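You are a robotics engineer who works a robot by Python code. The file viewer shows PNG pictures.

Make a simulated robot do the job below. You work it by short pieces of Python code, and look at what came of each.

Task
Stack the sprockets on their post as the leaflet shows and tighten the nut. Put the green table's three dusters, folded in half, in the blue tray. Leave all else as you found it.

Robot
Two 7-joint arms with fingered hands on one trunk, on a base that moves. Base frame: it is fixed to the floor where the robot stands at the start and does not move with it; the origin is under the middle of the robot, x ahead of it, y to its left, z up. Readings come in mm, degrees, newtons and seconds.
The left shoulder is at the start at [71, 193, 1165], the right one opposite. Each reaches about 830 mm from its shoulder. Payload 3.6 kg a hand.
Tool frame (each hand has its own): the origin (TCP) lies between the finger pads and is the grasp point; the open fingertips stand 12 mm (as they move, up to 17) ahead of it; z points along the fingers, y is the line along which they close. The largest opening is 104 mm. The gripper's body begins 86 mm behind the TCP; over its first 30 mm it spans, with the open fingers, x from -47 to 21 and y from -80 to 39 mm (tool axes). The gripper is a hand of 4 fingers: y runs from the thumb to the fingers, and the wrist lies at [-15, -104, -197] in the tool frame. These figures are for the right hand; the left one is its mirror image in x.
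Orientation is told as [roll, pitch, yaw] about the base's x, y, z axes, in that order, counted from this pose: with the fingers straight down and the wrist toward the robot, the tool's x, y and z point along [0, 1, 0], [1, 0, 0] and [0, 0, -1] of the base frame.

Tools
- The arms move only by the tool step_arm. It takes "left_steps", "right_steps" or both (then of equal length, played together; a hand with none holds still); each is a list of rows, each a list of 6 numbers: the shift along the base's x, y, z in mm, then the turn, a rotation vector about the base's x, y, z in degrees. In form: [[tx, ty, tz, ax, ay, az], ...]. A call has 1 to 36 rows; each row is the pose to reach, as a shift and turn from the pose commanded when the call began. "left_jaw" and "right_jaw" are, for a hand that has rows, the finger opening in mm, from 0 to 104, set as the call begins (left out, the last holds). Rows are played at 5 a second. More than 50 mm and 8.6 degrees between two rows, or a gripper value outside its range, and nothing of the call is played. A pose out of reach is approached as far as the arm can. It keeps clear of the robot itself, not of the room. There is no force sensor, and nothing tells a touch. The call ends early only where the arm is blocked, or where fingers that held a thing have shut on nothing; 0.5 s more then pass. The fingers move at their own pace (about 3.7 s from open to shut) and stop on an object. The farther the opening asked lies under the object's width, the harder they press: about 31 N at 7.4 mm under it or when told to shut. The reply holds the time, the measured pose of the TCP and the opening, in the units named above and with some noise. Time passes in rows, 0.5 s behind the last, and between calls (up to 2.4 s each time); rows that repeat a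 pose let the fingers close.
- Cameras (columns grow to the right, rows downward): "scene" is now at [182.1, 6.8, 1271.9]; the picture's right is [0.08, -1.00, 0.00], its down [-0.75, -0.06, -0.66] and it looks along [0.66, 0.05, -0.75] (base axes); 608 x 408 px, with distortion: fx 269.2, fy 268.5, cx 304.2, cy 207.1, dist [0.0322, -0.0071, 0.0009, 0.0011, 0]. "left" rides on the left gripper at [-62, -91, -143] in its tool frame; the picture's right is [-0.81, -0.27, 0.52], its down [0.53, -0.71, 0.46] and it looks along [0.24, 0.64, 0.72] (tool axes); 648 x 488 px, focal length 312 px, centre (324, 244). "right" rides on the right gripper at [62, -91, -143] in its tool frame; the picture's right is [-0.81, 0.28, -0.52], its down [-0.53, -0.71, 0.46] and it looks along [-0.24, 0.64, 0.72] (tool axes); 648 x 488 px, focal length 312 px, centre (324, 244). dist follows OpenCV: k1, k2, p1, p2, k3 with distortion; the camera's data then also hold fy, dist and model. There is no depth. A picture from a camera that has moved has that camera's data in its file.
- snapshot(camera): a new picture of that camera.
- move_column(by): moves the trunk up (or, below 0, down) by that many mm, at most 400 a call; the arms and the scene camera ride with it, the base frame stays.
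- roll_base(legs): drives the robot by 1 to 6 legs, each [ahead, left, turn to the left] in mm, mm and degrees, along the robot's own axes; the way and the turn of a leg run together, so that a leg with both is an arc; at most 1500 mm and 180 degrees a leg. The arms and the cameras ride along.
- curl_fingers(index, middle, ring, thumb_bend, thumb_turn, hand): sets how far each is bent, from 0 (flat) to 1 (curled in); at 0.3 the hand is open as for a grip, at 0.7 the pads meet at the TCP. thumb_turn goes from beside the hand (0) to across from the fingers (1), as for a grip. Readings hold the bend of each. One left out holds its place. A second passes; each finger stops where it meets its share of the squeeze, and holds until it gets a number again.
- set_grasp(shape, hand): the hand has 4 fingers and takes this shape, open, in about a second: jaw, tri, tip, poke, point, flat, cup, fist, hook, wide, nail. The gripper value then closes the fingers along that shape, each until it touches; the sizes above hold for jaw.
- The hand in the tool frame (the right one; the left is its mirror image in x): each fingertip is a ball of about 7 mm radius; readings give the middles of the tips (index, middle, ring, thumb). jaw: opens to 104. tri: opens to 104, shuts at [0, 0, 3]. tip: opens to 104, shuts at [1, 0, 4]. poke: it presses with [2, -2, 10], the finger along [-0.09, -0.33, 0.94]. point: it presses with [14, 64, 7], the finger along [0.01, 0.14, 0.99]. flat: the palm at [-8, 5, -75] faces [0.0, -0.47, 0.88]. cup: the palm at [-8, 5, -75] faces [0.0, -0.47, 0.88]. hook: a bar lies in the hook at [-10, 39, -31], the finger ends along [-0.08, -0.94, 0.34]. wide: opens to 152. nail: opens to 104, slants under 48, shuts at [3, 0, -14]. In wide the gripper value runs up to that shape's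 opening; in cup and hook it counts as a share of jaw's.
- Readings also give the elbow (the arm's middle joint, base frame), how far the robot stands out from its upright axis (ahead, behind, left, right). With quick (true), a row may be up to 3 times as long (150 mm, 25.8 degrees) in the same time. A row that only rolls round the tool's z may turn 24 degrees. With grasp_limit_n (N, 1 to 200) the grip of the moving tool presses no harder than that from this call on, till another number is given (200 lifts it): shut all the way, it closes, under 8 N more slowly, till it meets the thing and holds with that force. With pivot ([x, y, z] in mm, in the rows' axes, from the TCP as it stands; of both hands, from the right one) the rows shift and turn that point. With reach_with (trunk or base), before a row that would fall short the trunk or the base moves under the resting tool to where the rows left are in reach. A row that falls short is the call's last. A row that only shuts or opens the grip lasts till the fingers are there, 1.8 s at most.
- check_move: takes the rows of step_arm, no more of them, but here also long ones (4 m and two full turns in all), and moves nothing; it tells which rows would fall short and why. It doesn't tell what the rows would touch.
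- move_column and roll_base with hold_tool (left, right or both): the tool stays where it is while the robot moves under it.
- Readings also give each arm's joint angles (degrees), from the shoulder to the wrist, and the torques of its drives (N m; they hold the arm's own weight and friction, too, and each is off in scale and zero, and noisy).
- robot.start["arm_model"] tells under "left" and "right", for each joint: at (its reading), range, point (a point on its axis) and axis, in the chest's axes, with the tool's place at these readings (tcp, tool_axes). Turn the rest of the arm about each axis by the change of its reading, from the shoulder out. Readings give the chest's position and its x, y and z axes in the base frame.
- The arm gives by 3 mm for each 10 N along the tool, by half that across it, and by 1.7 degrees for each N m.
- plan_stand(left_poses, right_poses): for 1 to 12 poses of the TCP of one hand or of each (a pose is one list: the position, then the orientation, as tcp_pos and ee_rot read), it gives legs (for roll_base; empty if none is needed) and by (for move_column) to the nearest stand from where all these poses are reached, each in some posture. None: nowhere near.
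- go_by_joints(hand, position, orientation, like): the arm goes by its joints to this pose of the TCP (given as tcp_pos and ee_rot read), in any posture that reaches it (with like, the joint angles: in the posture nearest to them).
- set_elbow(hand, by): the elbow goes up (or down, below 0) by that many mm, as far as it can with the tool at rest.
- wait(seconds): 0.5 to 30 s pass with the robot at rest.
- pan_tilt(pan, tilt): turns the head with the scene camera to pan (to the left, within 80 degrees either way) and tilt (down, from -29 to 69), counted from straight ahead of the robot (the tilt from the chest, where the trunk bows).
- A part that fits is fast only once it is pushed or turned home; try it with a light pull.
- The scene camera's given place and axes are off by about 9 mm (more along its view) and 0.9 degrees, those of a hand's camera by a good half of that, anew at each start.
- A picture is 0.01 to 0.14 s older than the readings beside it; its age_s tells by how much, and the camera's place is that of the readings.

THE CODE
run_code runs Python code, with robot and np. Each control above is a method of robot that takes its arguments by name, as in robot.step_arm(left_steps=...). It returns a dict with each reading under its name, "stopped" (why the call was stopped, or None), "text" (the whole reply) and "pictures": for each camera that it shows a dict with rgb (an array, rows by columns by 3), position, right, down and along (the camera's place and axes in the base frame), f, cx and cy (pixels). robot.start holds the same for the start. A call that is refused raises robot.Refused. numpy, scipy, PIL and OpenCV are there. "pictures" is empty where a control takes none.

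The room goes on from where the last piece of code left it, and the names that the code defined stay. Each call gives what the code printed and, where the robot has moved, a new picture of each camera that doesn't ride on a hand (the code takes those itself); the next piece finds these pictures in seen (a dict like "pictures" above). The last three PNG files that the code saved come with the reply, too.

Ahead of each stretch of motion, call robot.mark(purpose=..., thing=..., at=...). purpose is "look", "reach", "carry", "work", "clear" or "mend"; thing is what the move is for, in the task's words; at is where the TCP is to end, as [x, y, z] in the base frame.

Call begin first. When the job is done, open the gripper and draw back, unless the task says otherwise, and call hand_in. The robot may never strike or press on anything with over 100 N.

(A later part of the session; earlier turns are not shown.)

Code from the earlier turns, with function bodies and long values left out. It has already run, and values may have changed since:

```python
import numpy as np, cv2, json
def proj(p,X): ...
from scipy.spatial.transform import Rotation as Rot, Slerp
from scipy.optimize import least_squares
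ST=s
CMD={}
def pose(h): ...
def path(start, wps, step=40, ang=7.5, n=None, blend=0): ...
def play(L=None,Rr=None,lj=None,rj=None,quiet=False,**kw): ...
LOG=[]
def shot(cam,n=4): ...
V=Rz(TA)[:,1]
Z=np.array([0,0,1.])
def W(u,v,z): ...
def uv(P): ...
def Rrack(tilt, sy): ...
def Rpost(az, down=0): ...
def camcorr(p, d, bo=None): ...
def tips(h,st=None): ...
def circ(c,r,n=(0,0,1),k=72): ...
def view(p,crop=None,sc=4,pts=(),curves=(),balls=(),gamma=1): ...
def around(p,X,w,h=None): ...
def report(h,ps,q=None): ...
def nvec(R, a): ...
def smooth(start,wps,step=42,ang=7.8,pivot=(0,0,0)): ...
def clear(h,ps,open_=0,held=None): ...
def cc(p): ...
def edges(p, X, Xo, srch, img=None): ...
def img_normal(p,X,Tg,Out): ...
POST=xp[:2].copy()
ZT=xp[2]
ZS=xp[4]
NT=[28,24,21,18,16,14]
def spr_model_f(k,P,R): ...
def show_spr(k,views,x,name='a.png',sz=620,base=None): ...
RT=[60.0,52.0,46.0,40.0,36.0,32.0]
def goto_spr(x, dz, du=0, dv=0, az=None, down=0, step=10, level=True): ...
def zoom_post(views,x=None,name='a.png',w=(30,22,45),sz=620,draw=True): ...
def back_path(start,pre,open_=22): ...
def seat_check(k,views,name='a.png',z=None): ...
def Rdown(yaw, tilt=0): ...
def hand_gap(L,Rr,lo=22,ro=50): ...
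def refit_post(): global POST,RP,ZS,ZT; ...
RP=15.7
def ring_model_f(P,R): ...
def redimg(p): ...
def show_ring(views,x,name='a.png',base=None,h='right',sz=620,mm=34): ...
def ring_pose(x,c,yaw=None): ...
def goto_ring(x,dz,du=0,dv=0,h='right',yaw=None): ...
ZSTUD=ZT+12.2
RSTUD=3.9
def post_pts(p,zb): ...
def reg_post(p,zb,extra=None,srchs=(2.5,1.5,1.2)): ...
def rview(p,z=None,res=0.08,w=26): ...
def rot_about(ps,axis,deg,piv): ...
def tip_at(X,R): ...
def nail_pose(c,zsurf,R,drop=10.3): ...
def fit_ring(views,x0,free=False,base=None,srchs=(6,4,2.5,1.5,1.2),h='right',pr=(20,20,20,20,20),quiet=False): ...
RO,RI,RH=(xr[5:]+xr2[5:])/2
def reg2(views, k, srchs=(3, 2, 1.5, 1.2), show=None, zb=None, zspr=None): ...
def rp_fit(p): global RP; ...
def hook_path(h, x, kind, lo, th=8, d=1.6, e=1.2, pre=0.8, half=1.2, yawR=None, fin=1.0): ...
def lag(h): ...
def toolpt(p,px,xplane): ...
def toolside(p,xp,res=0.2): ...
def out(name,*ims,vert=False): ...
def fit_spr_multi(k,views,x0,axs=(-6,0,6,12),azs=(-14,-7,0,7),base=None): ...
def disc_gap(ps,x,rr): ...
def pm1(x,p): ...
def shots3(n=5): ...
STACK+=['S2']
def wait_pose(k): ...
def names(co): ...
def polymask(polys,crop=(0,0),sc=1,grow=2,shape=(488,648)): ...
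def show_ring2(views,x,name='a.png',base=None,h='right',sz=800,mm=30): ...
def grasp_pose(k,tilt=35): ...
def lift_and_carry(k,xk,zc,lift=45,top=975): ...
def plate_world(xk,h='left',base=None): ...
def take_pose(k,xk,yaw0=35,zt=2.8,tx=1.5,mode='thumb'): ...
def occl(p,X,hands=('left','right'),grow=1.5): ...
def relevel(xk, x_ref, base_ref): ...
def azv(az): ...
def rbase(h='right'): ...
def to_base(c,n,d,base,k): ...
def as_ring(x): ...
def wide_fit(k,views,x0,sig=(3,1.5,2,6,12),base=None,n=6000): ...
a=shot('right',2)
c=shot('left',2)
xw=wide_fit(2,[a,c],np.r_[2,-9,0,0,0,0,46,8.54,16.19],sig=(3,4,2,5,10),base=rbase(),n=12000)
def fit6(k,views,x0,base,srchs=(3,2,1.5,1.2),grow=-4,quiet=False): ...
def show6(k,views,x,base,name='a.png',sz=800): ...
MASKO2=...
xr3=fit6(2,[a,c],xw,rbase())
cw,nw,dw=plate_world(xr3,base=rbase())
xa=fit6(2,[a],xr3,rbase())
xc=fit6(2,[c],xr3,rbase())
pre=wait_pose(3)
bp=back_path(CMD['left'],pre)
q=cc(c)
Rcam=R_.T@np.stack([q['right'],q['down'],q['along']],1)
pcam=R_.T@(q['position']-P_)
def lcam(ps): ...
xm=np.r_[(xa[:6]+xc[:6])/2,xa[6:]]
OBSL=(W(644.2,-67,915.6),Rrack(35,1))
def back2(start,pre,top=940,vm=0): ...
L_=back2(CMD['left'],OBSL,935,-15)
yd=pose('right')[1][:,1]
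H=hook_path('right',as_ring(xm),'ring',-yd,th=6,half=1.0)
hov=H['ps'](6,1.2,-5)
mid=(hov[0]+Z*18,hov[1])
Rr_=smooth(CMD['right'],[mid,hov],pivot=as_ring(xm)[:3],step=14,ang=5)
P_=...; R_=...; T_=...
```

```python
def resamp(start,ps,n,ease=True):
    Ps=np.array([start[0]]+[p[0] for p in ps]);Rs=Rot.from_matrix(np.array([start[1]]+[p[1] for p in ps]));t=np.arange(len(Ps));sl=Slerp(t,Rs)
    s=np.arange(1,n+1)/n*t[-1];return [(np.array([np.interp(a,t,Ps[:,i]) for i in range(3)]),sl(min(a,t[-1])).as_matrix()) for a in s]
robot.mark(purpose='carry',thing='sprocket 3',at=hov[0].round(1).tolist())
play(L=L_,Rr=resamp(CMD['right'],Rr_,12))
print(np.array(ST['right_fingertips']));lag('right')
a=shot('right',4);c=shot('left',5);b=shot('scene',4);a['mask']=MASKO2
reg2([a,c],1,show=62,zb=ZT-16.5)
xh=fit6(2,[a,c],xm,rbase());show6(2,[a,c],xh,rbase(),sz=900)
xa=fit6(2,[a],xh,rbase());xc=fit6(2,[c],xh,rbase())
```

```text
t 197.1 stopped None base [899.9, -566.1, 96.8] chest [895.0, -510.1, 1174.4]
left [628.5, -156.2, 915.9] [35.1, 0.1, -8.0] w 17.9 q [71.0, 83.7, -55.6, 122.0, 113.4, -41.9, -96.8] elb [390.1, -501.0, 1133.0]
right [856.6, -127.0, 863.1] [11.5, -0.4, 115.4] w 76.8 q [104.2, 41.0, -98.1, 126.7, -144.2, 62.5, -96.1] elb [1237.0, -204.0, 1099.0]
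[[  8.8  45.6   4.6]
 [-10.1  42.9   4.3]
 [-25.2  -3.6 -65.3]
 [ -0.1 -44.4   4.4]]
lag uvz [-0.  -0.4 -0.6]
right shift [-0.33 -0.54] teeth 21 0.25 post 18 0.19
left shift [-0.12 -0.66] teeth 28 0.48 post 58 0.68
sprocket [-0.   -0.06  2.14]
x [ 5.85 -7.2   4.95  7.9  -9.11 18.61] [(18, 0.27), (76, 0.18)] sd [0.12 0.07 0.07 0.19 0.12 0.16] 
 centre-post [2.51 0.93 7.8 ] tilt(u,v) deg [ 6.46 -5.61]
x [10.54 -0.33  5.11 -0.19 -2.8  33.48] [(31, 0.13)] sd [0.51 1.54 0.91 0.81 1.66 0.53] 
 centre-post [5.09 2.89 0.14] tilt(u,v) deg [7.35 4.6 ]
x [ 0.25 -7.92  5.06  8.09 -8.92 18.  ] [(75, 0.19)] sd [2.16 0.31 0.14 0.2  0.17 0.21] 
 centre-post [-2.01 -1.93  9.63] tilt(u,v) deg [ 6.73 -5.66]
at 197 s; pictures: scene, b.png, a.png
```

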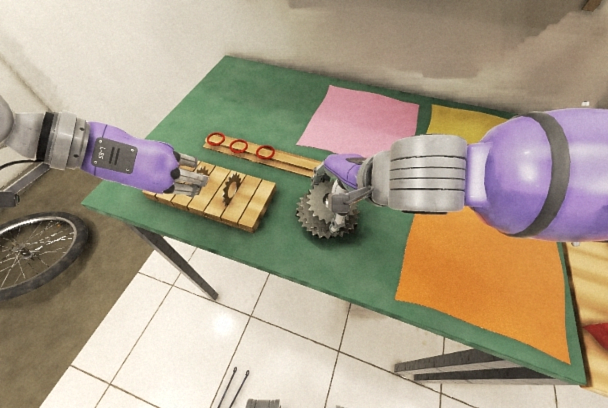

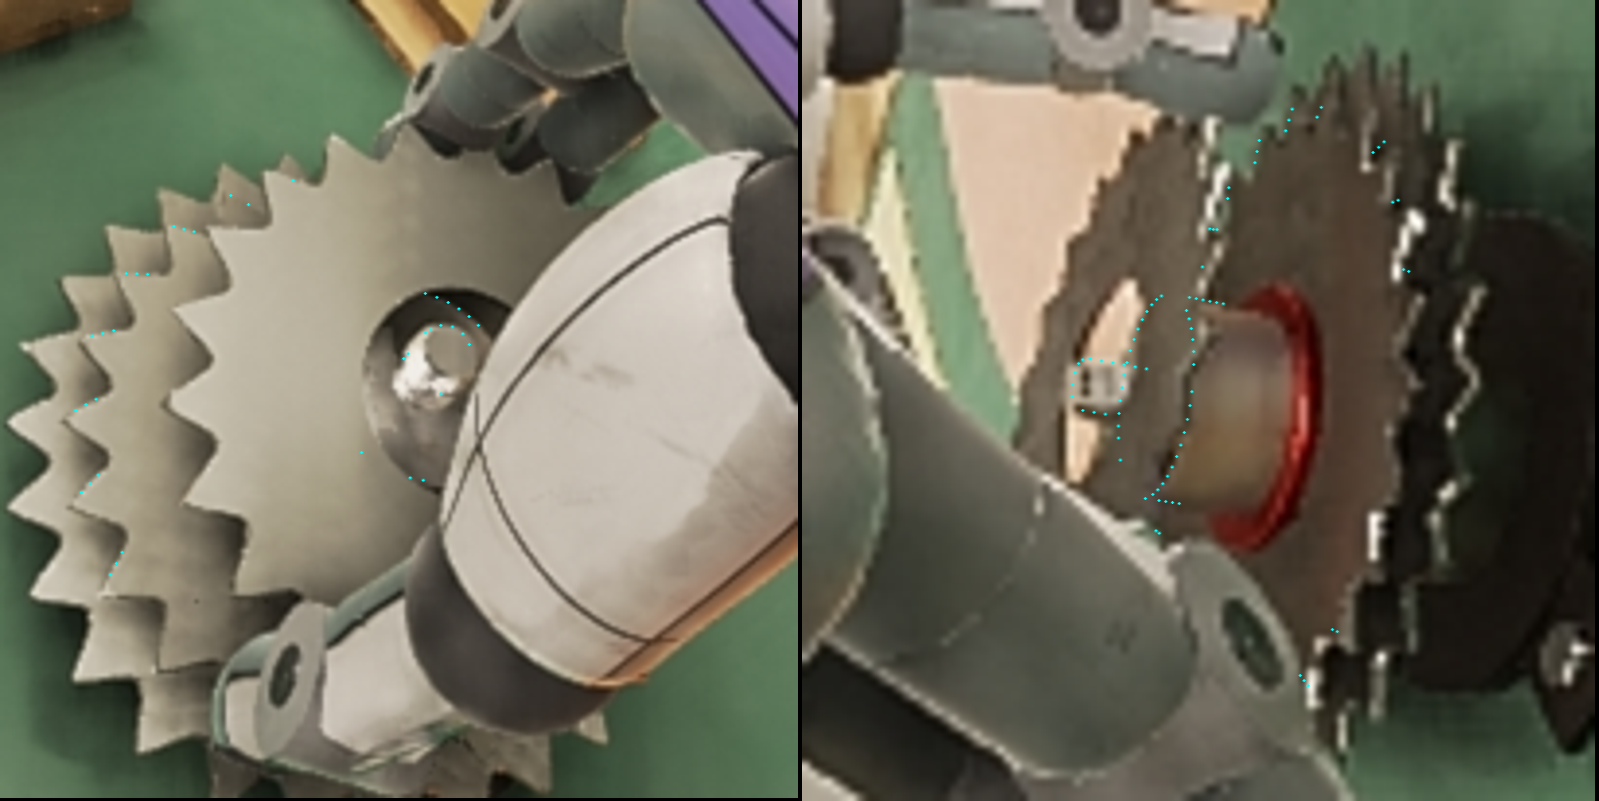

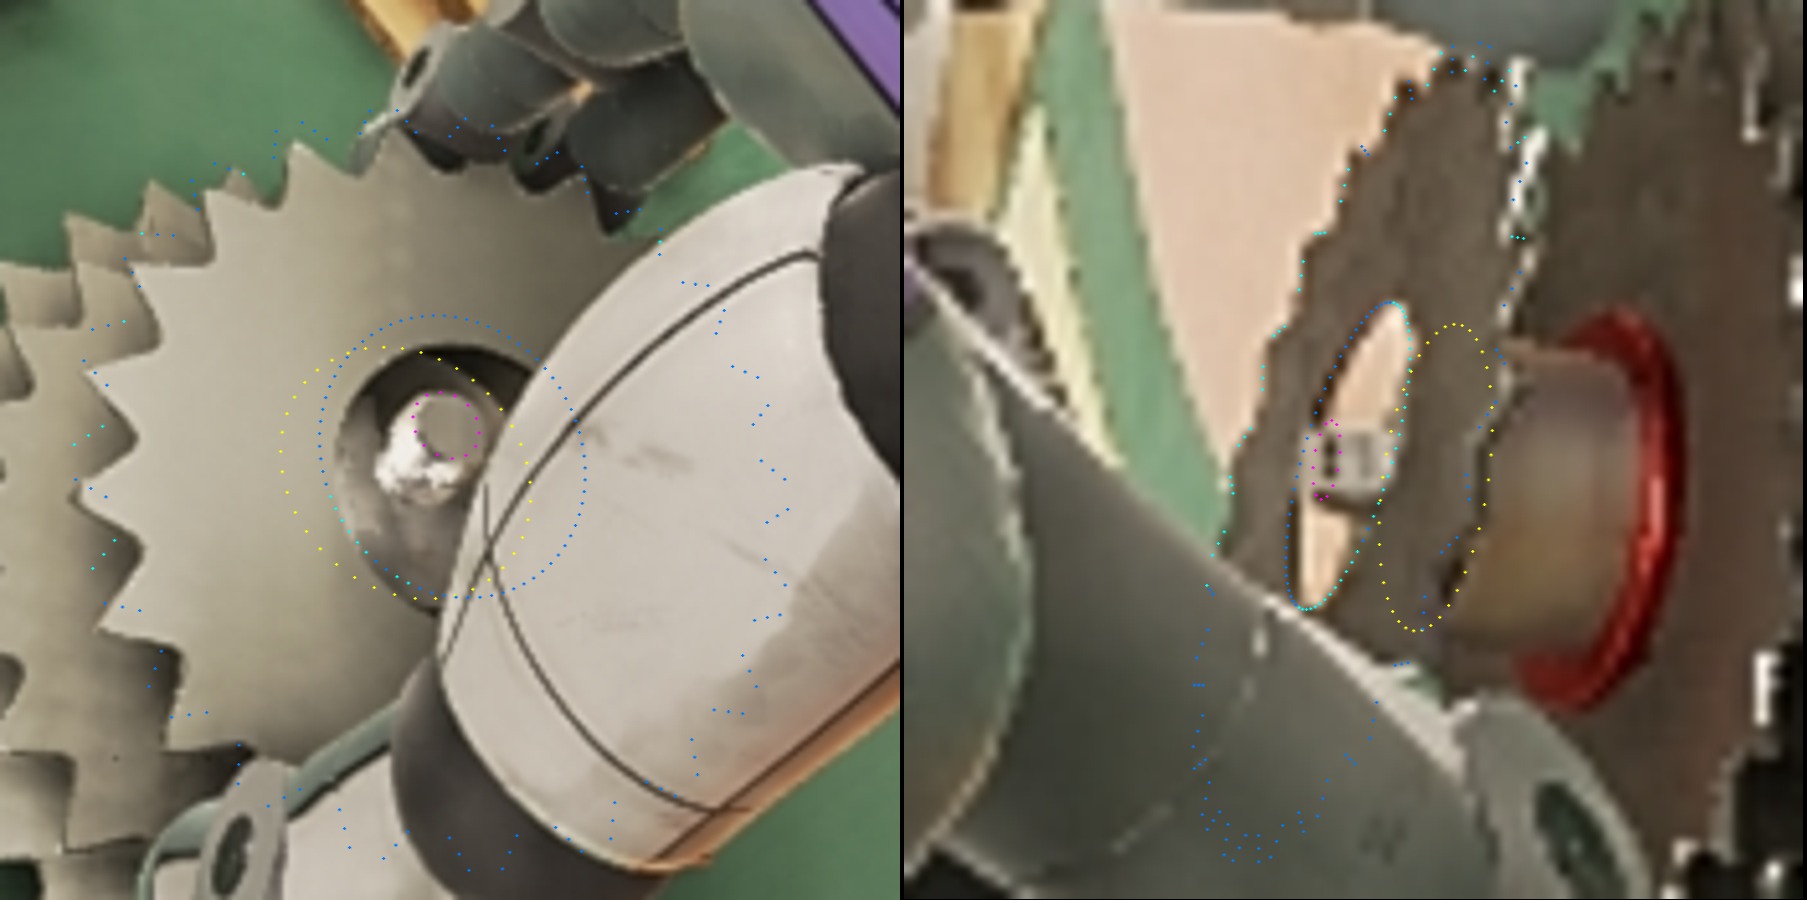

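```python
HELD=None
_occl1=occl
def occl(p,X,hands=('left','right'),grow=1.5):
    m=_occl1(p,X,hands,grow)
    if HELD is not None:
        c,n,ro,ri=HELD;o=p['position'];d=X-o;t=((c-o)@n)/(d@n);Q=o+d*t[:,None];r=np.linalg.norm(Q-c,axis=1)
        m=m|((t<1-1e-3)&(r<ro+2)&(r>ri-3))
    return m
def reg3(views,k,held,**kw):
    global HELD
    HELD=held
    try: reg2(views,k,**kw)
    finally: HELD=None
for p in (a,c): p['ve']=np.zeros(6)
xw=wide_fit(2,[a,c],xh,sig=(3,2,2,3,4),base=rbase(),n=8000)
cw,nw,dw=plate_world(xw,base=rbase())
reg3([a,c],1,(cw,nw,46,16.2),show=62,zb=ZT-16.5)
xh=fit6(2,[a,c],xw,rbase(),srchs=(2,1.5,1.2));show6(2,[a,c],xh,rbase(),sz=900)
xa=fit6(2,[a],xh,rbase(),srchs=(2,1.5,1.2));xc=fit6(2,[c],xh,rbase(),srchs=(2,1.5,1.2))
cw,nw,dw=plate_world(xh,base=rbase());T_=tips('right');print('tip heights',((T_-cw)@nw).round(1),'radial',np.linalg.norm(np.cross(T_-cw,nw),axis=1).round(1),'z',(T_[:,2]-ZT).round(1))
```

```text
-19.11 [  9.   -6.7   3.3  10.7 -10.3   1.1]
-19.11 [  9.1  -6.6   3.3  10.9 -10.6   1.1]
-19.1 [  9.1  -6.6   3.3  10.7 -10.7  18.3]
right shift [-1.13 -1.14] teeth 17 0.17 post 16 0.29
left shift [0.3 0.6] teeth 26 0.57 post 24 0.25
sprocket [-0.01  0.04  1.46]
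x [ 9.37 -7.12  2.75  7.48 -9.53  1.01] [(47, 0.16), (76, 0.2)] sd [0.05 0.06 0.05 0.16 0.12 0.1 ] 
 centre-post [6.59 0.99 7.01] tilt(u,v) deg [ 5.89 -5.48]
x [ 9.99 -5.31  3.68  7.79 -8.72  1.08] [(48, 0.1)] sd [0.14 0.45 0.24 0.38 0.57 0.15] 
 centre-post [6.27 1.91 5.12] tilt(u,v) deg [ 6.73 -5.3 ]
x [17.55 -6.23  2.8   7.54 -9.78  1.61] [(78, 0.17)] sd [2.34 0.32 0.16 0.21 0.17 0.24] 
 centre-post [13.09  5.36  4.51] tilt(u,v) deg [ 5.71 -5.66]
tip heights [-14.  -16.5  55.1  -3.6] radial [45.9 38.4 25.3 49.3] z [-0.6 -4.  60.8 -2.8]
at 197 s; pictures: b.png, a.png
```

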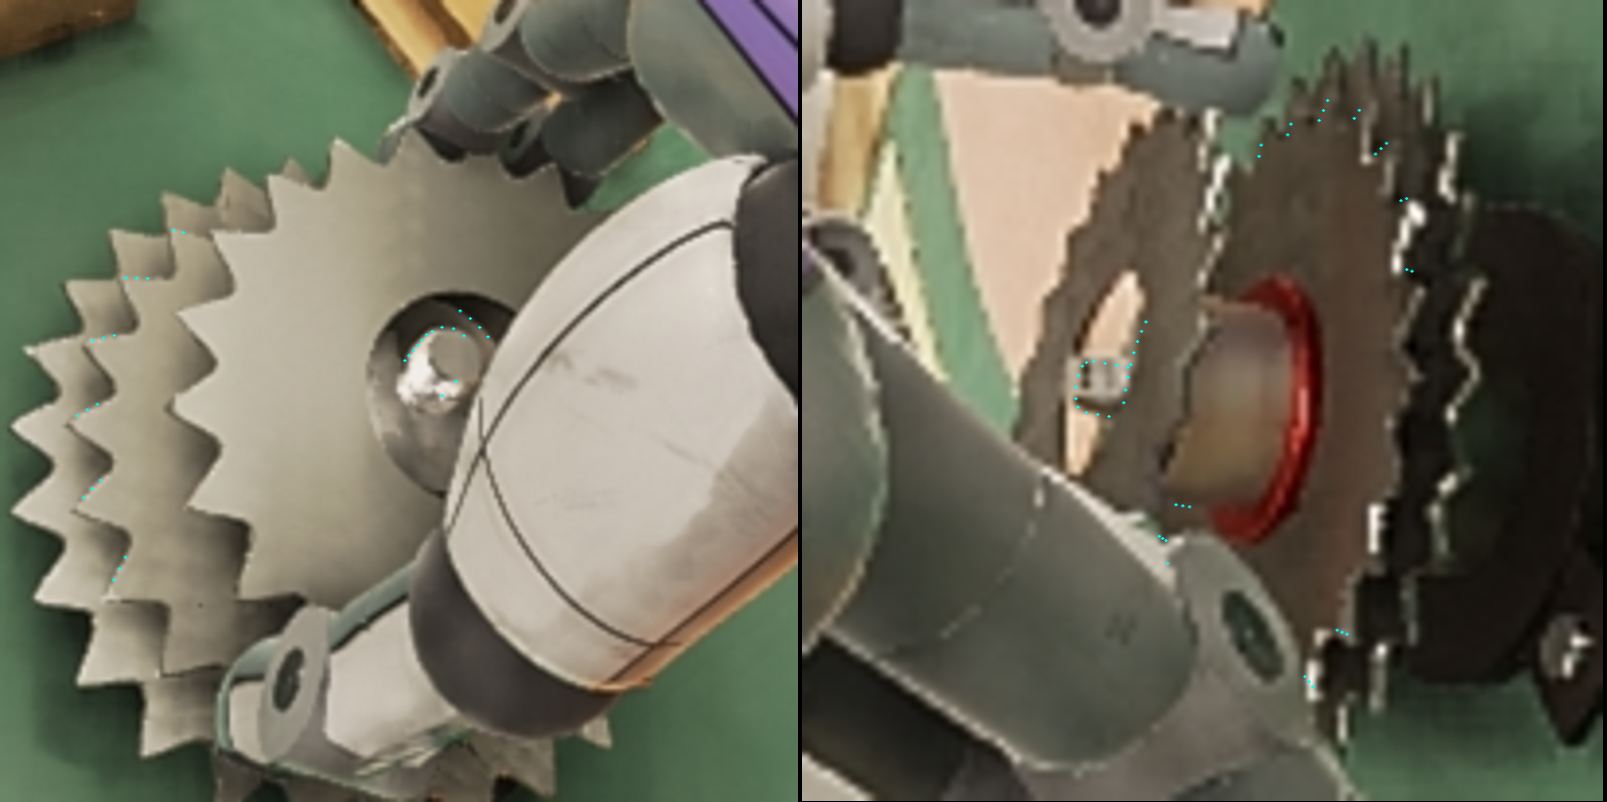

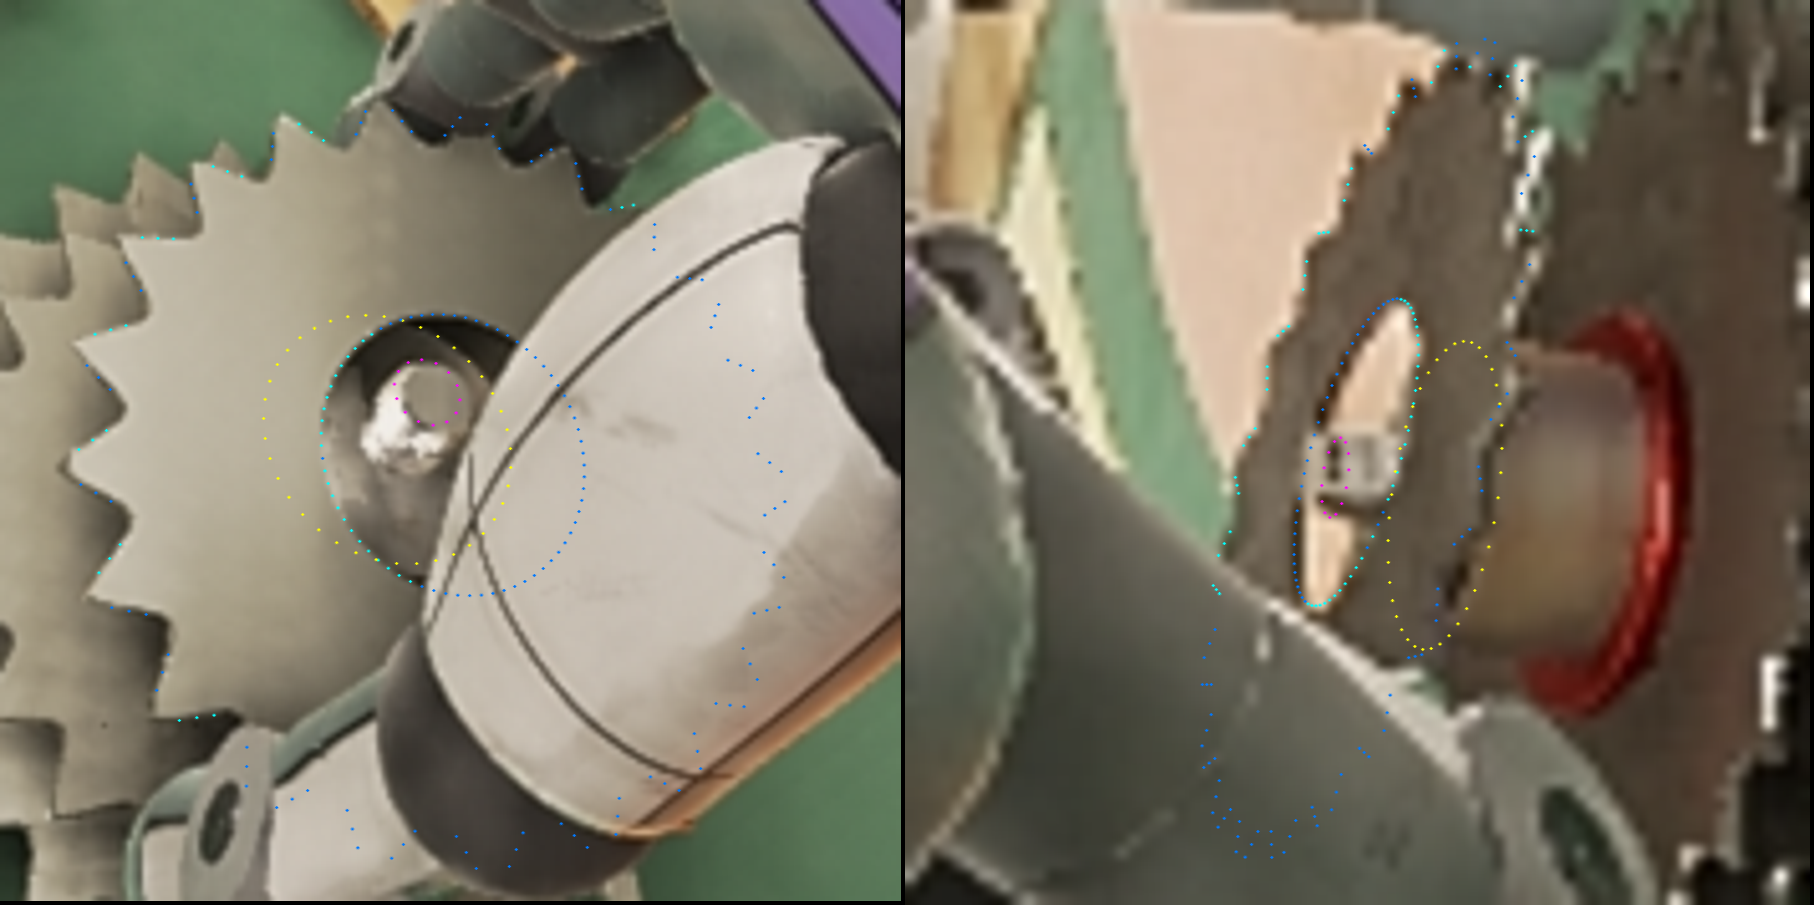

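```python
def plate_base(c,n,d):
    d=d-n*(d@n);d/=np.linalg.norm(d);return np.array(c,float),np.stack([np.cross(-n,d),-n,d],1)
def hit_plate(pl,o,X,grow=1.0):
    k,c,n,d=pl;D=X-o;m=np.zeros(len(X),bool)
    for off in (-1.2,1.2):
        t=((c+n*off-o)@n)/(D@n);Q=o+D*t[:,None]-c-n*off;r=np.linalg.norm(Q,axis=1)
        if k<0: ro=RO
        else:
            an=np.arctan2(Q@np.cross(-n,d),Q@d)*NT[k]/(2*np.pi);ro=RT[k]-8.54*2*np.abs(an-np.round(an))
        m|=(t<1-0.4/np.linalg.norm(D,axis=1))&(r<ro+grow*(1.6 if k>=0 else 1))&(r>16.2-grow)
    return m
def hit_post(o,X,grow=1.0):
    m=np.zeros(len(X),bool);c=W(*POST,0)
    for r,z0,z1 in ((RP,ZS,ZT),(RSTUD,ZT,ZSTUD)):
        for z in np.linspace(z0,z1,12):
            t=(z-o[2])/(X[:,2]-o[2]);Q=o+(X-o)*t[:,None];m|=(t<1)&(t>0)&(np.linalg.norm((Q-c)[:,:2],axis=1)<r+grow)
    return m
def stack_edges(p,held=(),stack=None):
    stack=STACK if stack is None else stack;o=p['position'];E=[]
    for i,pl in enumerate(stack):
        k,c,n,d=pl
        if k>=0:
            X,Tg,O,use=spr_model_f(k,*plate_base(c,n,d))(np.r_[np.zeros(6),RT[k],8.54,16.19],p);X,Tg,O,use=X[:-72],Tg[:-72],O[:-72],use[:-72];w=0.7
        elif i==len(stack)-1:
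            X,Tg,O,use=[a_[:72] for a_ in ring_model_f(c,Rdown(0))(np.r_[np.zeros(5),RO,RI,RH],p)];w=0.5
        else: continue
        use=use&~hit_post(o,X)
        for q_ in list(stack[i+1:])+list(held): use&=~hit_plate(q_,o,X)
        E.append((X[use],Tg[use],O[use],np.full(use.sum(),w)))
    X,Tg,O=post_pts(p,stack[-1][1][2]+2.5);use=np.ones(len(X),bool)
    for q_ in held: use&=~hit_plate(q_,o,X,1.2)
    if stack[-1][1][2]>ZT-3: use&=X[:,2]>ZT+2
    E.append((X[use],Tg[use],O[use],np.ones(use.sum())))
    return [np.concatenate([e[j] for e in E]) for j in range(4)]
def reg4(views,held=(),srchs=(3,2,1.5,1.2),show=None,name='b.png',grow=0,quiet=False):
    ims=[]
    for pp in views:
        pp['ve']=np.zeros(6);p0=cc(pp);y=np.zeros(6);sg=np.r_[.6,.6,.6,.1,.1,.1];cam=lambda y:camcorr(p0,np.r_[y,0])
        X,Tg,O,w0=stack_edges(p0,held);vis=~occl(p0,X,grow=grow)
        for sr in srchs:
            p=cam(y);n=img_normal(p,X,Tg,O);e,ok,g=edges(p,X,n,sr);ok&=vis;w=w0*np.minimum(1,g/20)
            def res(y):
                r=(((proj(cam(y),X)-e)*n).sum(1)*w)[ok]/.3;s2=max(1,sr)**2;return np.r_[np.sign(r)*np.sqrt(s2*np.log1p(r*r/s2)),y/sg*2]
            y=least_squares(res,y,x_scale=sg).x
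        pp['ve']=y;q=cc(pp);c0=W(*POST,ZT);r=((proj(q,X)-e)*n).sum(1)[ok]
        if not quiet: print(pp['cam'],'shift',(proj(q,c0)[0]-proj(p0,c0)[0]).round(2),ok.sum(),'res %.2f'%np.median(np.abs(r)))
        if show: ww=show*q['f']/((c0-q['position'])@q['along']);ims.append(view(q,around(q,c0-Z*12,ww),450/ww,curves=[X[ok]]))
    if show: out(name,*ims)
# seated parts from the pictures taken at the waiting pose
old=[p for p in LOG if abs(p['t']-155.8)<0.3];oa,ob,oc=[[p for p in old if p['cam']==n_][-1] for n_ in ('right','scene','left')]
reg2([oa,ob,oc],1)
STACK=[]
for k,z in ((0,ZT-26.2),(1,ZT-21.0)):
    bs=(W(*POST,z),Rpost(0));f_=spr_model_f(k,*bs);f_.N=NT[k];best=None
    for ph in np.arange(0,1,1/12)*360/NT[k]:
        X,Tg,O,use=f_(np.r_[0,0,0,0,0,ph,RT[k],8.54,16.19],cc(oa));X,Tg,O,use=X[:-72],Tg[:-72],O[:-72],use[:-72]
        if k==0: use=use&(np.linalg.norm((X-bs[0])[:,:2],axis=1)>55)
        e,ok,g=edges(cc(oa),X,img_normal(cc(oa),X,Tg,O),1.0);s_=(np.minimum(g,25)*ok)[use].mean()
        if best is None or s_>best[0]: best=(s_,ph)
    STACK.append((k,)+plate_world(np.r_[0,0,0,0,0,best[1]],base=bs));print(k,best)
def refit_stack(views,idx,sd=(.25,.3,3)):
    vs=[cc(p) for p in views]
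    for i in idx:
        k,c0,n0,d0=STACK[i];bs=plate_base(c0,n0,d0);f_=spr_model_f(k,*bs);y=np.zeros(4);mk_=lambda y:np.r_[y[:3],0,0,y[3],RT[k],8.54,16.19]
        for sr in (1.5,1.2):
            D=[]
            for p in vs:
                X,Tg,O,use=f_(mk_(y),p);use=use.copy();use[-72:]=False;use&=~hit_post(p['position'],X)&~occl(p,X)
                for q_ in STACK[i+1:]: use&=~hit_plate(q_,p['position'],X)
                n=img_normal(p,X,Tg,O);e,ok,g=edges(p,X,n,sr);D.append((p,e,n,ok&use,np.minimum(1,g/20)))
            def res(y):
                r=np.concatenate([(((proj(p,f_(mk_(y),p)[0])-e)*n).sum(1)*w)[ok]/.25 for p,e,n,ok,w in D]);return np.r_[np.sign(r)*np.sqrt(2*np.log1p(r*r/2)),y/np.array([sd[0],sd[1],sd[0],sd[2]])*2]
            y=least_squares(res,y).x
        STACK[i]=(k,)+plate_world(mk_(y),base=bs);print('part',k,(uv(STACK[i][1])-np.r_[POST,ZT]).round(2),y.round(2),[d[3].sum() for d in D])
STACK.append((-1,W(POST[0]+.2,POST[1]-.3,ZT-18.6),Z,V))
refit_stack([oa,ob,oc],[1,0])
reg4([oa,ob,oc])
held=[(2,)+plate_world(xh,base=rbase())]
reg4([a,c],held,show=66)
xh=fit6(2,[a,c],xh,rbase(),srchs=(2,1.5,1.2))
```

```text
code45:81: RuntimeWarning: Mean of empty slice.
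  s_=ndi.map_coordinates(G,[q[:,1]+dv,q[:,0]+du],order=1).mean()
numpy/_core/_methods.py:144: RuntimeWarning: invalid value encountered in scalar divide
  ret = ret.dtype.type(ret / rcount)
Traceback (most recent call last):
  File "code126", line 51, in <module>
    reg2([oa,ob,oc],1)
    ~~~~^^^^^^^^^^^^^^
  File "code73", line 9, in reg2
    b=spr_search(f,sx([0,0,0]),vs[0],((-2,2.1,1),(-2,2.1,1)));y=np.r_[0,0,b[1],np.zeros(6*nv)];y0=y.copy();sg=np.r_[.2,.2,10,[.6,.6,.6,.1,.1,.1]*nv]
                                                                          ~^^^
IndexError: tuple index out of range
at 197 s; pictures: none, as the robot has not moved
```

```python
_occl2=occl
def occl(p,X,hands=('left','right'),grow=1.5):
    if p.get('noocc'): return np.zeros(len(X),bool)
    return _occl2(p,X,hands,grow)
for p in (oa,ob,oc): p['noocc']=True
reg2([oa,ob,oc],1)
STACK=[]
for k,z in ((0,ZT-26.2),(1,ZT-21.0)):
    bs=(W(*POST,z),Rpost(0));f_=spr_model_f(k,*bs);f_.N=NT[k];best=None
    for ph in np.arange(0,1,1/12)*360/NT[k]:
        X,Tg,O,use=f_(np.r_[0,0,0,0,0,ph,RT[k],8.54,16.19],cc(oa));X,Tg,O,use=X[:-72],Tg[:-72],O[:-72],use[:-72]
        if k==0: use=use&(np.linalg.norm((X-bs[0])[:,:2],axis=1)>55)
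        e,ok,g=edges(cc(oa),X,img_normal(cc(oa),X,Tg,O),1.0);s_=(np.minimum(g,25)*ok)[use].mean()
        if best is None or s_>best[0]: best=(s_,ph)
    STACK.append((k,)+plate_world(np.r_[0,0,0,0,0,best[1]],base=bs));print(k,best)
def refit_stack(views,idx,sd=(.25,.3,3)):
    vs=[cc(p) for p in views]
    for i in idx:
        k,c0,n0,d0=STACK[i];bs=plate_base(c0,n0,d0);f_=spr_model_f(k,*bs);y=np.zeros(4);mk_=lambda y:np.r_[y[:3],0,0,y[3],RT[k],8.54,16.19]
        for sr in (1.5,1.2):
            D=[]
            for p in vs:
                X,Tg,O,use=f_(mk_(y),p);use=use.copy();use[-72:]=False;use&=~hit_post(p['position'],X)&~occl(p,X)
                for q_ in STACK[i+1:]: use&=~hit_plate(q_,p['position'],X)
                n=img_normal(p,X,Tg,O);e,ok,g=edges(p,X,n,sr);D.append((p,e,n,ok&use,np.minimum(1,g/20)))
            def res(y):
                r=np.concatenate([(((proj(p,f_(mk_(y),p)[0])-e)*n).sum(1)*w)[ok]/.25 for p,e,n,ok,w in D]);return np.r_[np.sign(r)*np.sqrt(2*np.log1p(r*r/2)),y/np.array([sd[0],sd[1],sd[0],sd[2]])*2]
            y=least_squares(res,y).x
        STACK[i]=(k,)+plate_world(mk_(y),base=bs);print('part',k,(uv(STACK[i][1])-np.r_[POST,ZT]).round(2),y.round(2),[d[3].sum() for d in D])
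STACK.append((-1,W(POST[0]+.2,POST[1]-.3,ZT-18.6),Z,V))
refit_stack([oa,ob,oc],[1,0])
reg4([oa,ob,oc])
held=[(2,)+plate_world(xh,base=rbase())]
reg4([a,c],held,show=66)
xh=fit6(2,[a,c],xh,rbase(),srchs=(2,1.5,1.2))
```

```text
right shift [-0.33  0.59] teeth 95 0.18 post 35 0.26
scene shift [-0.41  0.23] teeth 83 0.10 post 40 0.29
left shift [-0.43 -0.04] teeth 44 0.32 post 73 0.39
sprocket [0.27 0.04 0.7 ]
0 (np.float64(25.0), np.float64(8.571428571428571))
1 (np.float64(20.99693804954941), np.float64(0.0))
part 1 [  0.3   0.1 -21.1] [0.3 0.1 0.1 0.7] [np.int64(94), np.int64(83), np.int64(42)]
part 0 [  0.2   0.3 -26.1] [ 0.2 -0.1  0.3  0.3] [np.int64(104), np.int64(86), np.int64(31)]
right shift [-0.5  0.8] 334 res 0.20
scene shift [-0.4  0.2] 301 res 0.16
left shift [-0.4  0. ] 203 res 0.27
right shift [0.2 0.3] 49 res 0.31
left shift [-0.6  0.1] 121 res 0.31
x [ 8.63 -6.17  3.61  7.66 -9.42  1.17] [(47, 0.14), (77, 0.16)] sd [0.05 0.06 0.05 0.15 0.12 0.09] 
 centre-post [5.35 1.21 6.24] tilt(u,v) deg [ 6.08 -5.57]
at 197 s; pictures: b.png
```

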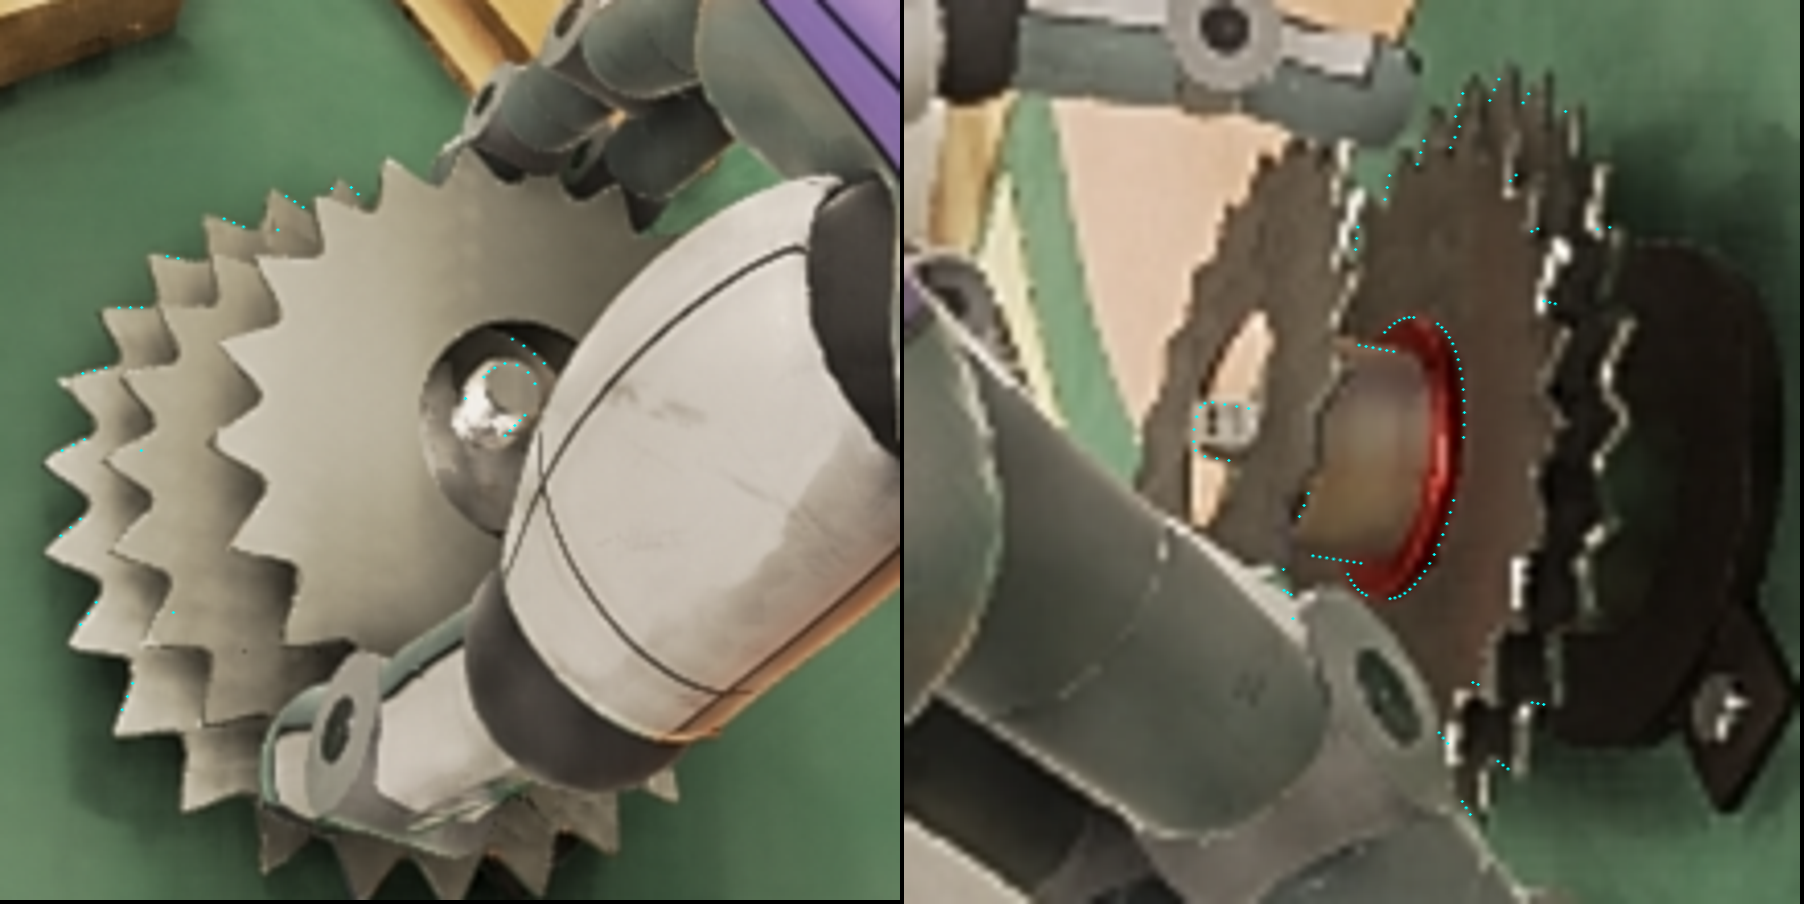

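```python
lo=azv(148)
H=hook_path('right',as_ring(xh),'ring',lo,th=8,half=1.0)
tg=H['ps'](8,2.0,-1.5)
robot.mark(purpose='carry',thing='sprocket 3',at=tg[0].round(1).tolist())
play(Rr=path(CMD['right'],[(tg[0],tg[1],3)],ang=2))
print(np.array(ST['right_fingertips']));lag('right')
def look_spr(k,x,mask,show=True,n=4):
    a=shot('right',n);c=shot('left',n);a['mask']=mask
    x=fit6(k,[a,c],x,rbase(),quiet=True)
    reg4([a,c],[(k,)+plate_world(x,base=rbase())]);x=fit6(k,[a,c],x,rbase(),srchs=(2,1.5,1.2))
    if show: show6(k,[a,c],x,rbase(),sz=900)
    cw,nw,dw=plate_world(x,base=rbase());T_=tips('right');print('tip heights',((T_-cw)@nw).round(1),'radial',np.linalg.norm(np.cross(T_-cw,nw),axis=1).round(1),'z',(T_[:,2]-ZT).round(1))
    return x,a,c
xh2,a,c=look_spr(2,xh,MASKO2);print('wanted',uv(lo*2).round(2),1+1.5+2.25,np.degrees(uv(lo)*np.sin(np.radians(8))))
```

```text
t 197.9 stopped None base [899.9, -566.1, 96.8] chest [895.1, -510.1, 1174.4]
right [851.8, -129.4, 862.0] [9.5, -0.5, 115.5] w 78.4 q [104.4, 38.8, -98.5, 126.8, -145.1, 65.6, -95.4] elb [1226.0, -199.0, 1098.0]
[[ 10.5  47.1   4.2]
 [-10.1  42.9   4.3]
 [-25.2  -3.6 -65.3]
 [ -0.1 -44.4   4.4]]
lag uvz [-0.3 -0.6  0.2]
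right shift [0.  0.3] 35 res 0.21
left shift [-0.9  0.2] 116 res 0.26
x [  8.5   -5.98   3.69   7.35 -13.22   1.35] [(48, 0.15), (70, 0.13)] sd [0.05 0.05 0.05 0.16 0.13 0.09] 
 centre-post [ 0.61 -1.94  5.31] tilt(u,v) deg [ 1.15 -8.55]
tip heights [-11.  -15.3  54.4  -2. ] radial [47.2 37.6 29.9 49.9] z [-1.2 -4.8 61.  -4. ]
wanted [ 1.1 -1.7 -0. ] 4.75 [ 4.2 -6.8 -0. ]
at 198 s; pictures: scene, a.png
```

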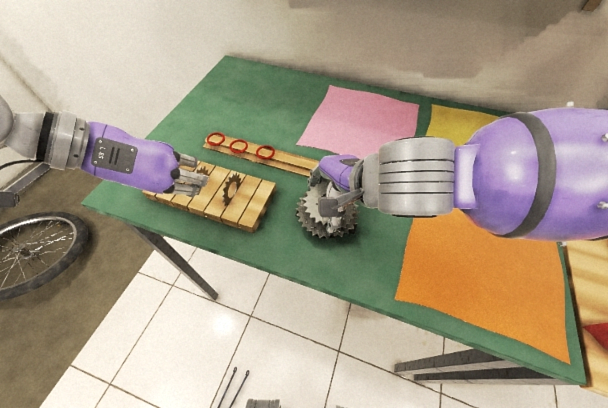

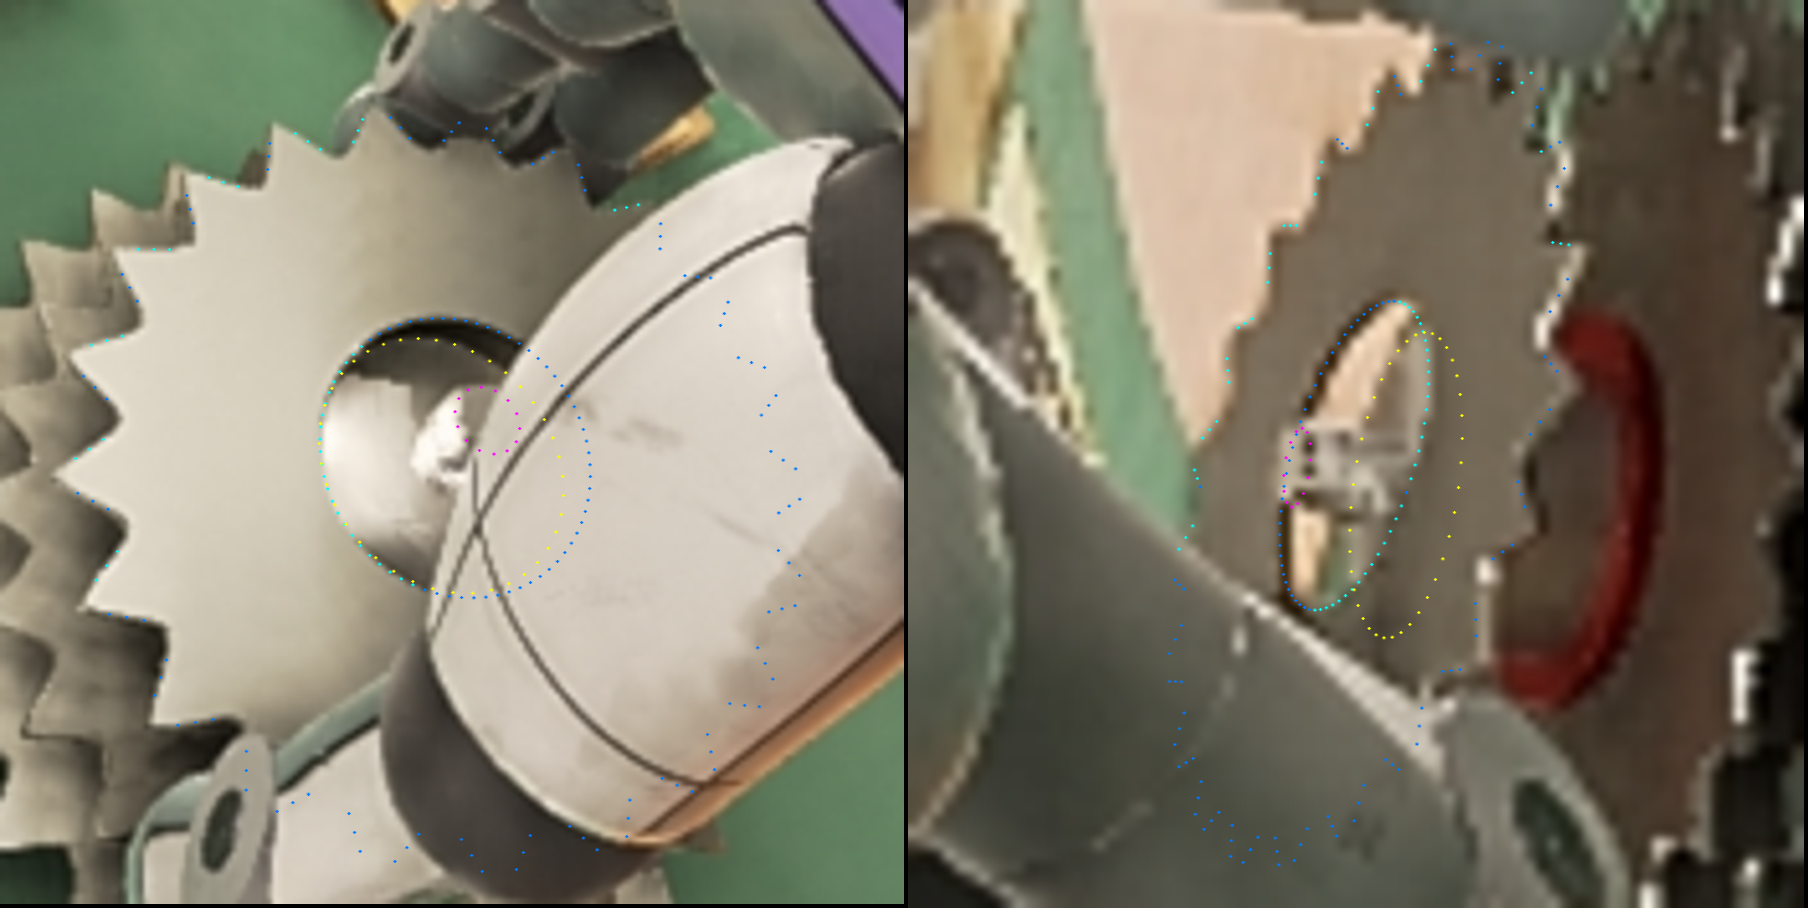

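```python
xk=xh2.copy();xk[4]=-12.2;lo=azv(158)
H=hook_path('right',as_ring(xk),'ring',lo,th=8,half=1.0);f_=H['ps']
ps=[f_(8,2,0.2),f_(8,2,1.4),f_(8,0.6,1.6),f_(8,-0.9,1.8),f_(6.5,-1,2.4),f_(5,-1,3.0),f_(5,-1,3.5)]
robot.mark(purpose='carry',thing='sprocket 3',at=ps[-1][0].round(1).tolist())
play(Rr=ps)
print(np.array(ST['right_fingertips']));lag('right')
xh3,a,c=look_spr(2,xk,MASKO2)
```

```text
t 199.5 stopped None base [899.9, -566.1, 96.8] chest [895.1, -510.3, 1174.4]
right [851.0, -126.8, 856.6] [11.2, 1.9, 115.5] w 77.6 q [104.4, 38.9, -98.2, 124.2, -141.2, 62.8, -97.3] elb [1227.0, -199.0, 1098.0]
[[  9.3  46.2   4.7]
 [ -9.7  41.9   3.8]
 [-25.2  -3.6 -65.3]
 [ -0.1 -45.1   4.2]]
lag uvz [-0.5 -0.8  0.7]
right shift [-0.4  0.6] 34 res 0.17
left shift [-1.2  0.3] 96 res 0.28
x [  9.01  -5.95   3.22   6.56 -13.13   2.25] [(46, 0.19), (82, 0.15)] sd [0.06 0.05 0.05 0.15 0.12 0.11] 
 centre-post [ 0.14  0.62 -0.64] tilt(u,v) deg [ 0.89 -4.93]
tip heights [-11.  -14.   54.5  -2.3] radial [46.6 37.4 29.3 50.1] z [ -9.  -11.6  54.6  -7.3]
at 200 s; pictures: scene, a.png
```

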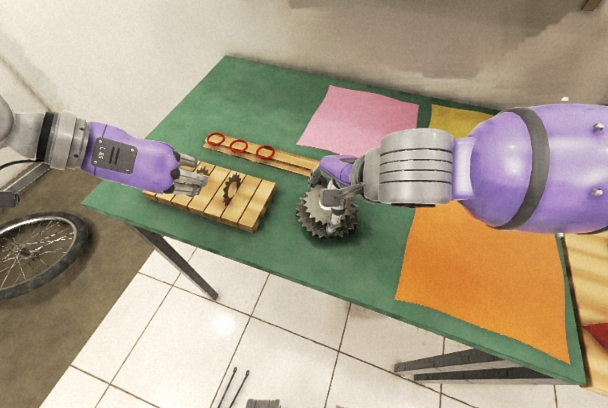

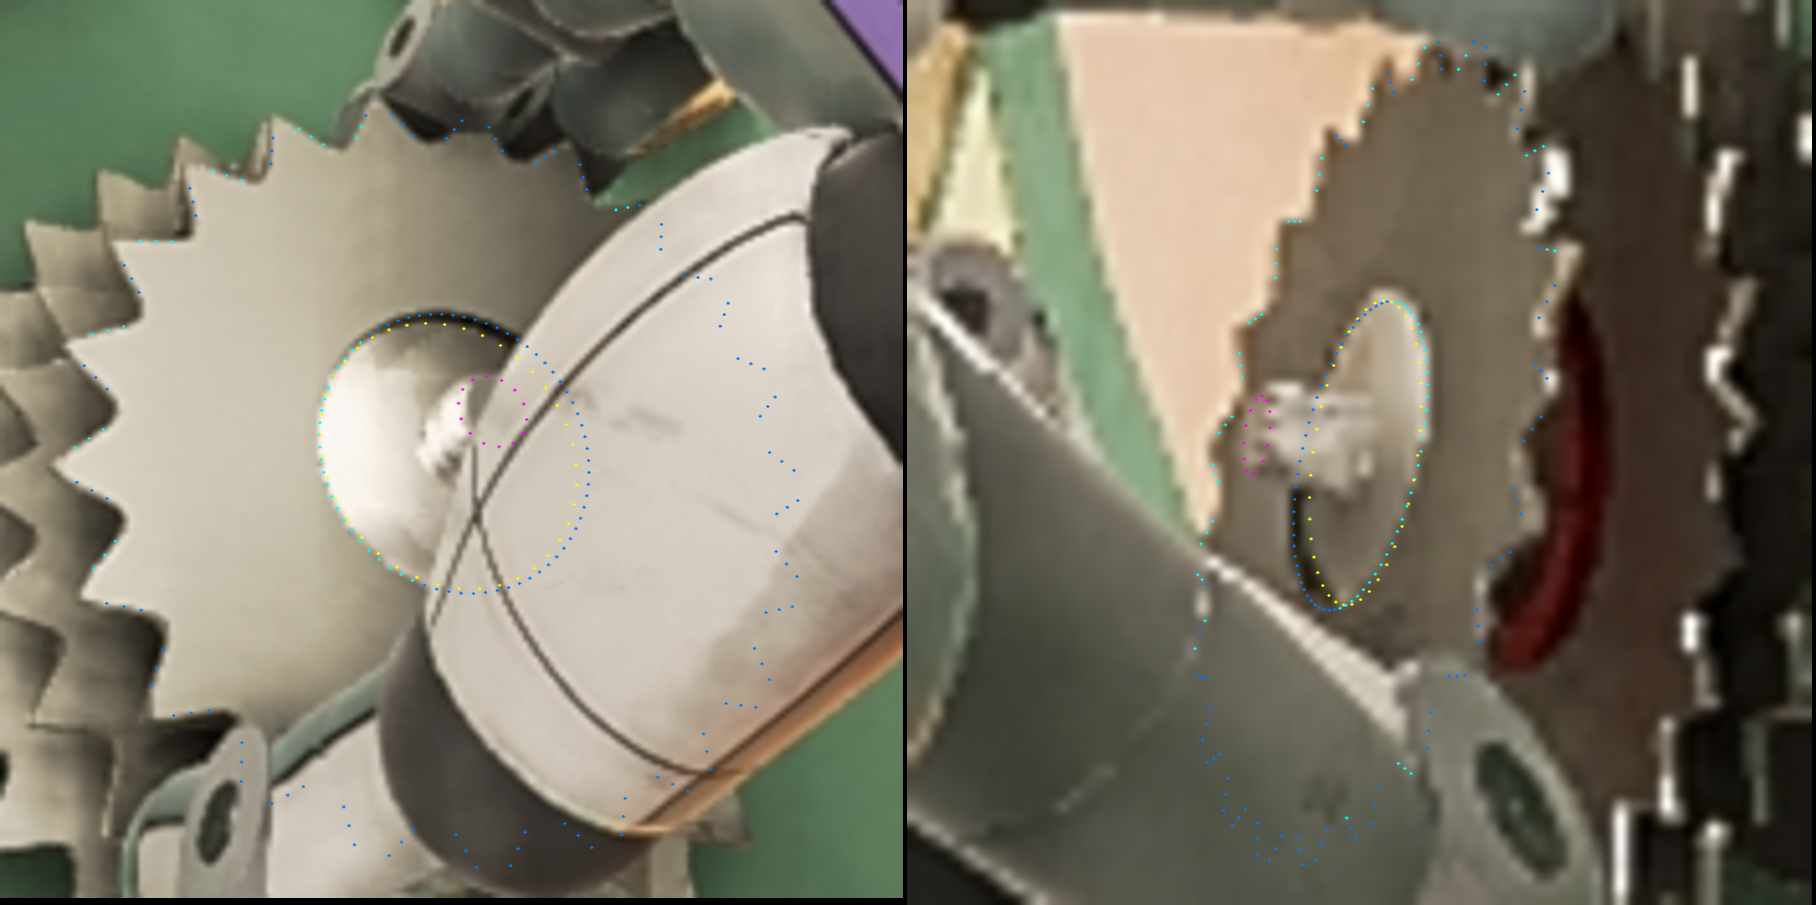

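```python
Pc,Rc_=CMD['right'];P2=Pc-Z*2.0
robot.mark(purpose='carry',thing='sprocket 3',at=P2.round(1).tolist())
play(Rr=[(P2,Rc_)],quiet=True);lag('right')
xh4,a,c=look_spr(2,xh3,MASKO2,show=False,n=2)
cw,nw,dw=plate_world(xh4,base=rbase());hi=cw[2]-ZT+16.2*np.hypot(*nw[:2])-1;print('high side lower edge',hi)
if hi<-1.0:
    P3=P2+Rc_[:,1]*[1,1,0]*3+Z*0.8
    robot.mark(purpose='clear',thing='sprocket 3',at=P3.round(1).tolist())
    play(Rr=path(CMD['right'],[(P3,Rc_,0.8)]),rj=104)
a=shot('right',3);c=shot('left',3)
zoom_post([a,c],w=(110,62),sz=900,draw=False)
```

```text
lag uvz [-0.7 -0.6  2.3]
right shift [-0.5  0.9] 46 res 0.24
left shift [-1.1  0.1] 97 res 0.36
x [  9.01  -6.58   3.17   6.26 -14.68   2.51] [(49, 0.09), (79, 0.16)] sd [0.06 0.05 0.05 0.16 0.12 0.1 ] 
 centre-post [ 0.04  0.83 -0.42] tilt(u,v) deg [-0.5 -5.6]
tip heights [-10.9 -14.5  53.1  -2.9] radial [46.9 37.6 30.6 50.2] z [ -9.3 -12.3  54.2  -7.7]
high side lower edge 0.1718799620352225
at 200 s; pictures: scene, a.png
```

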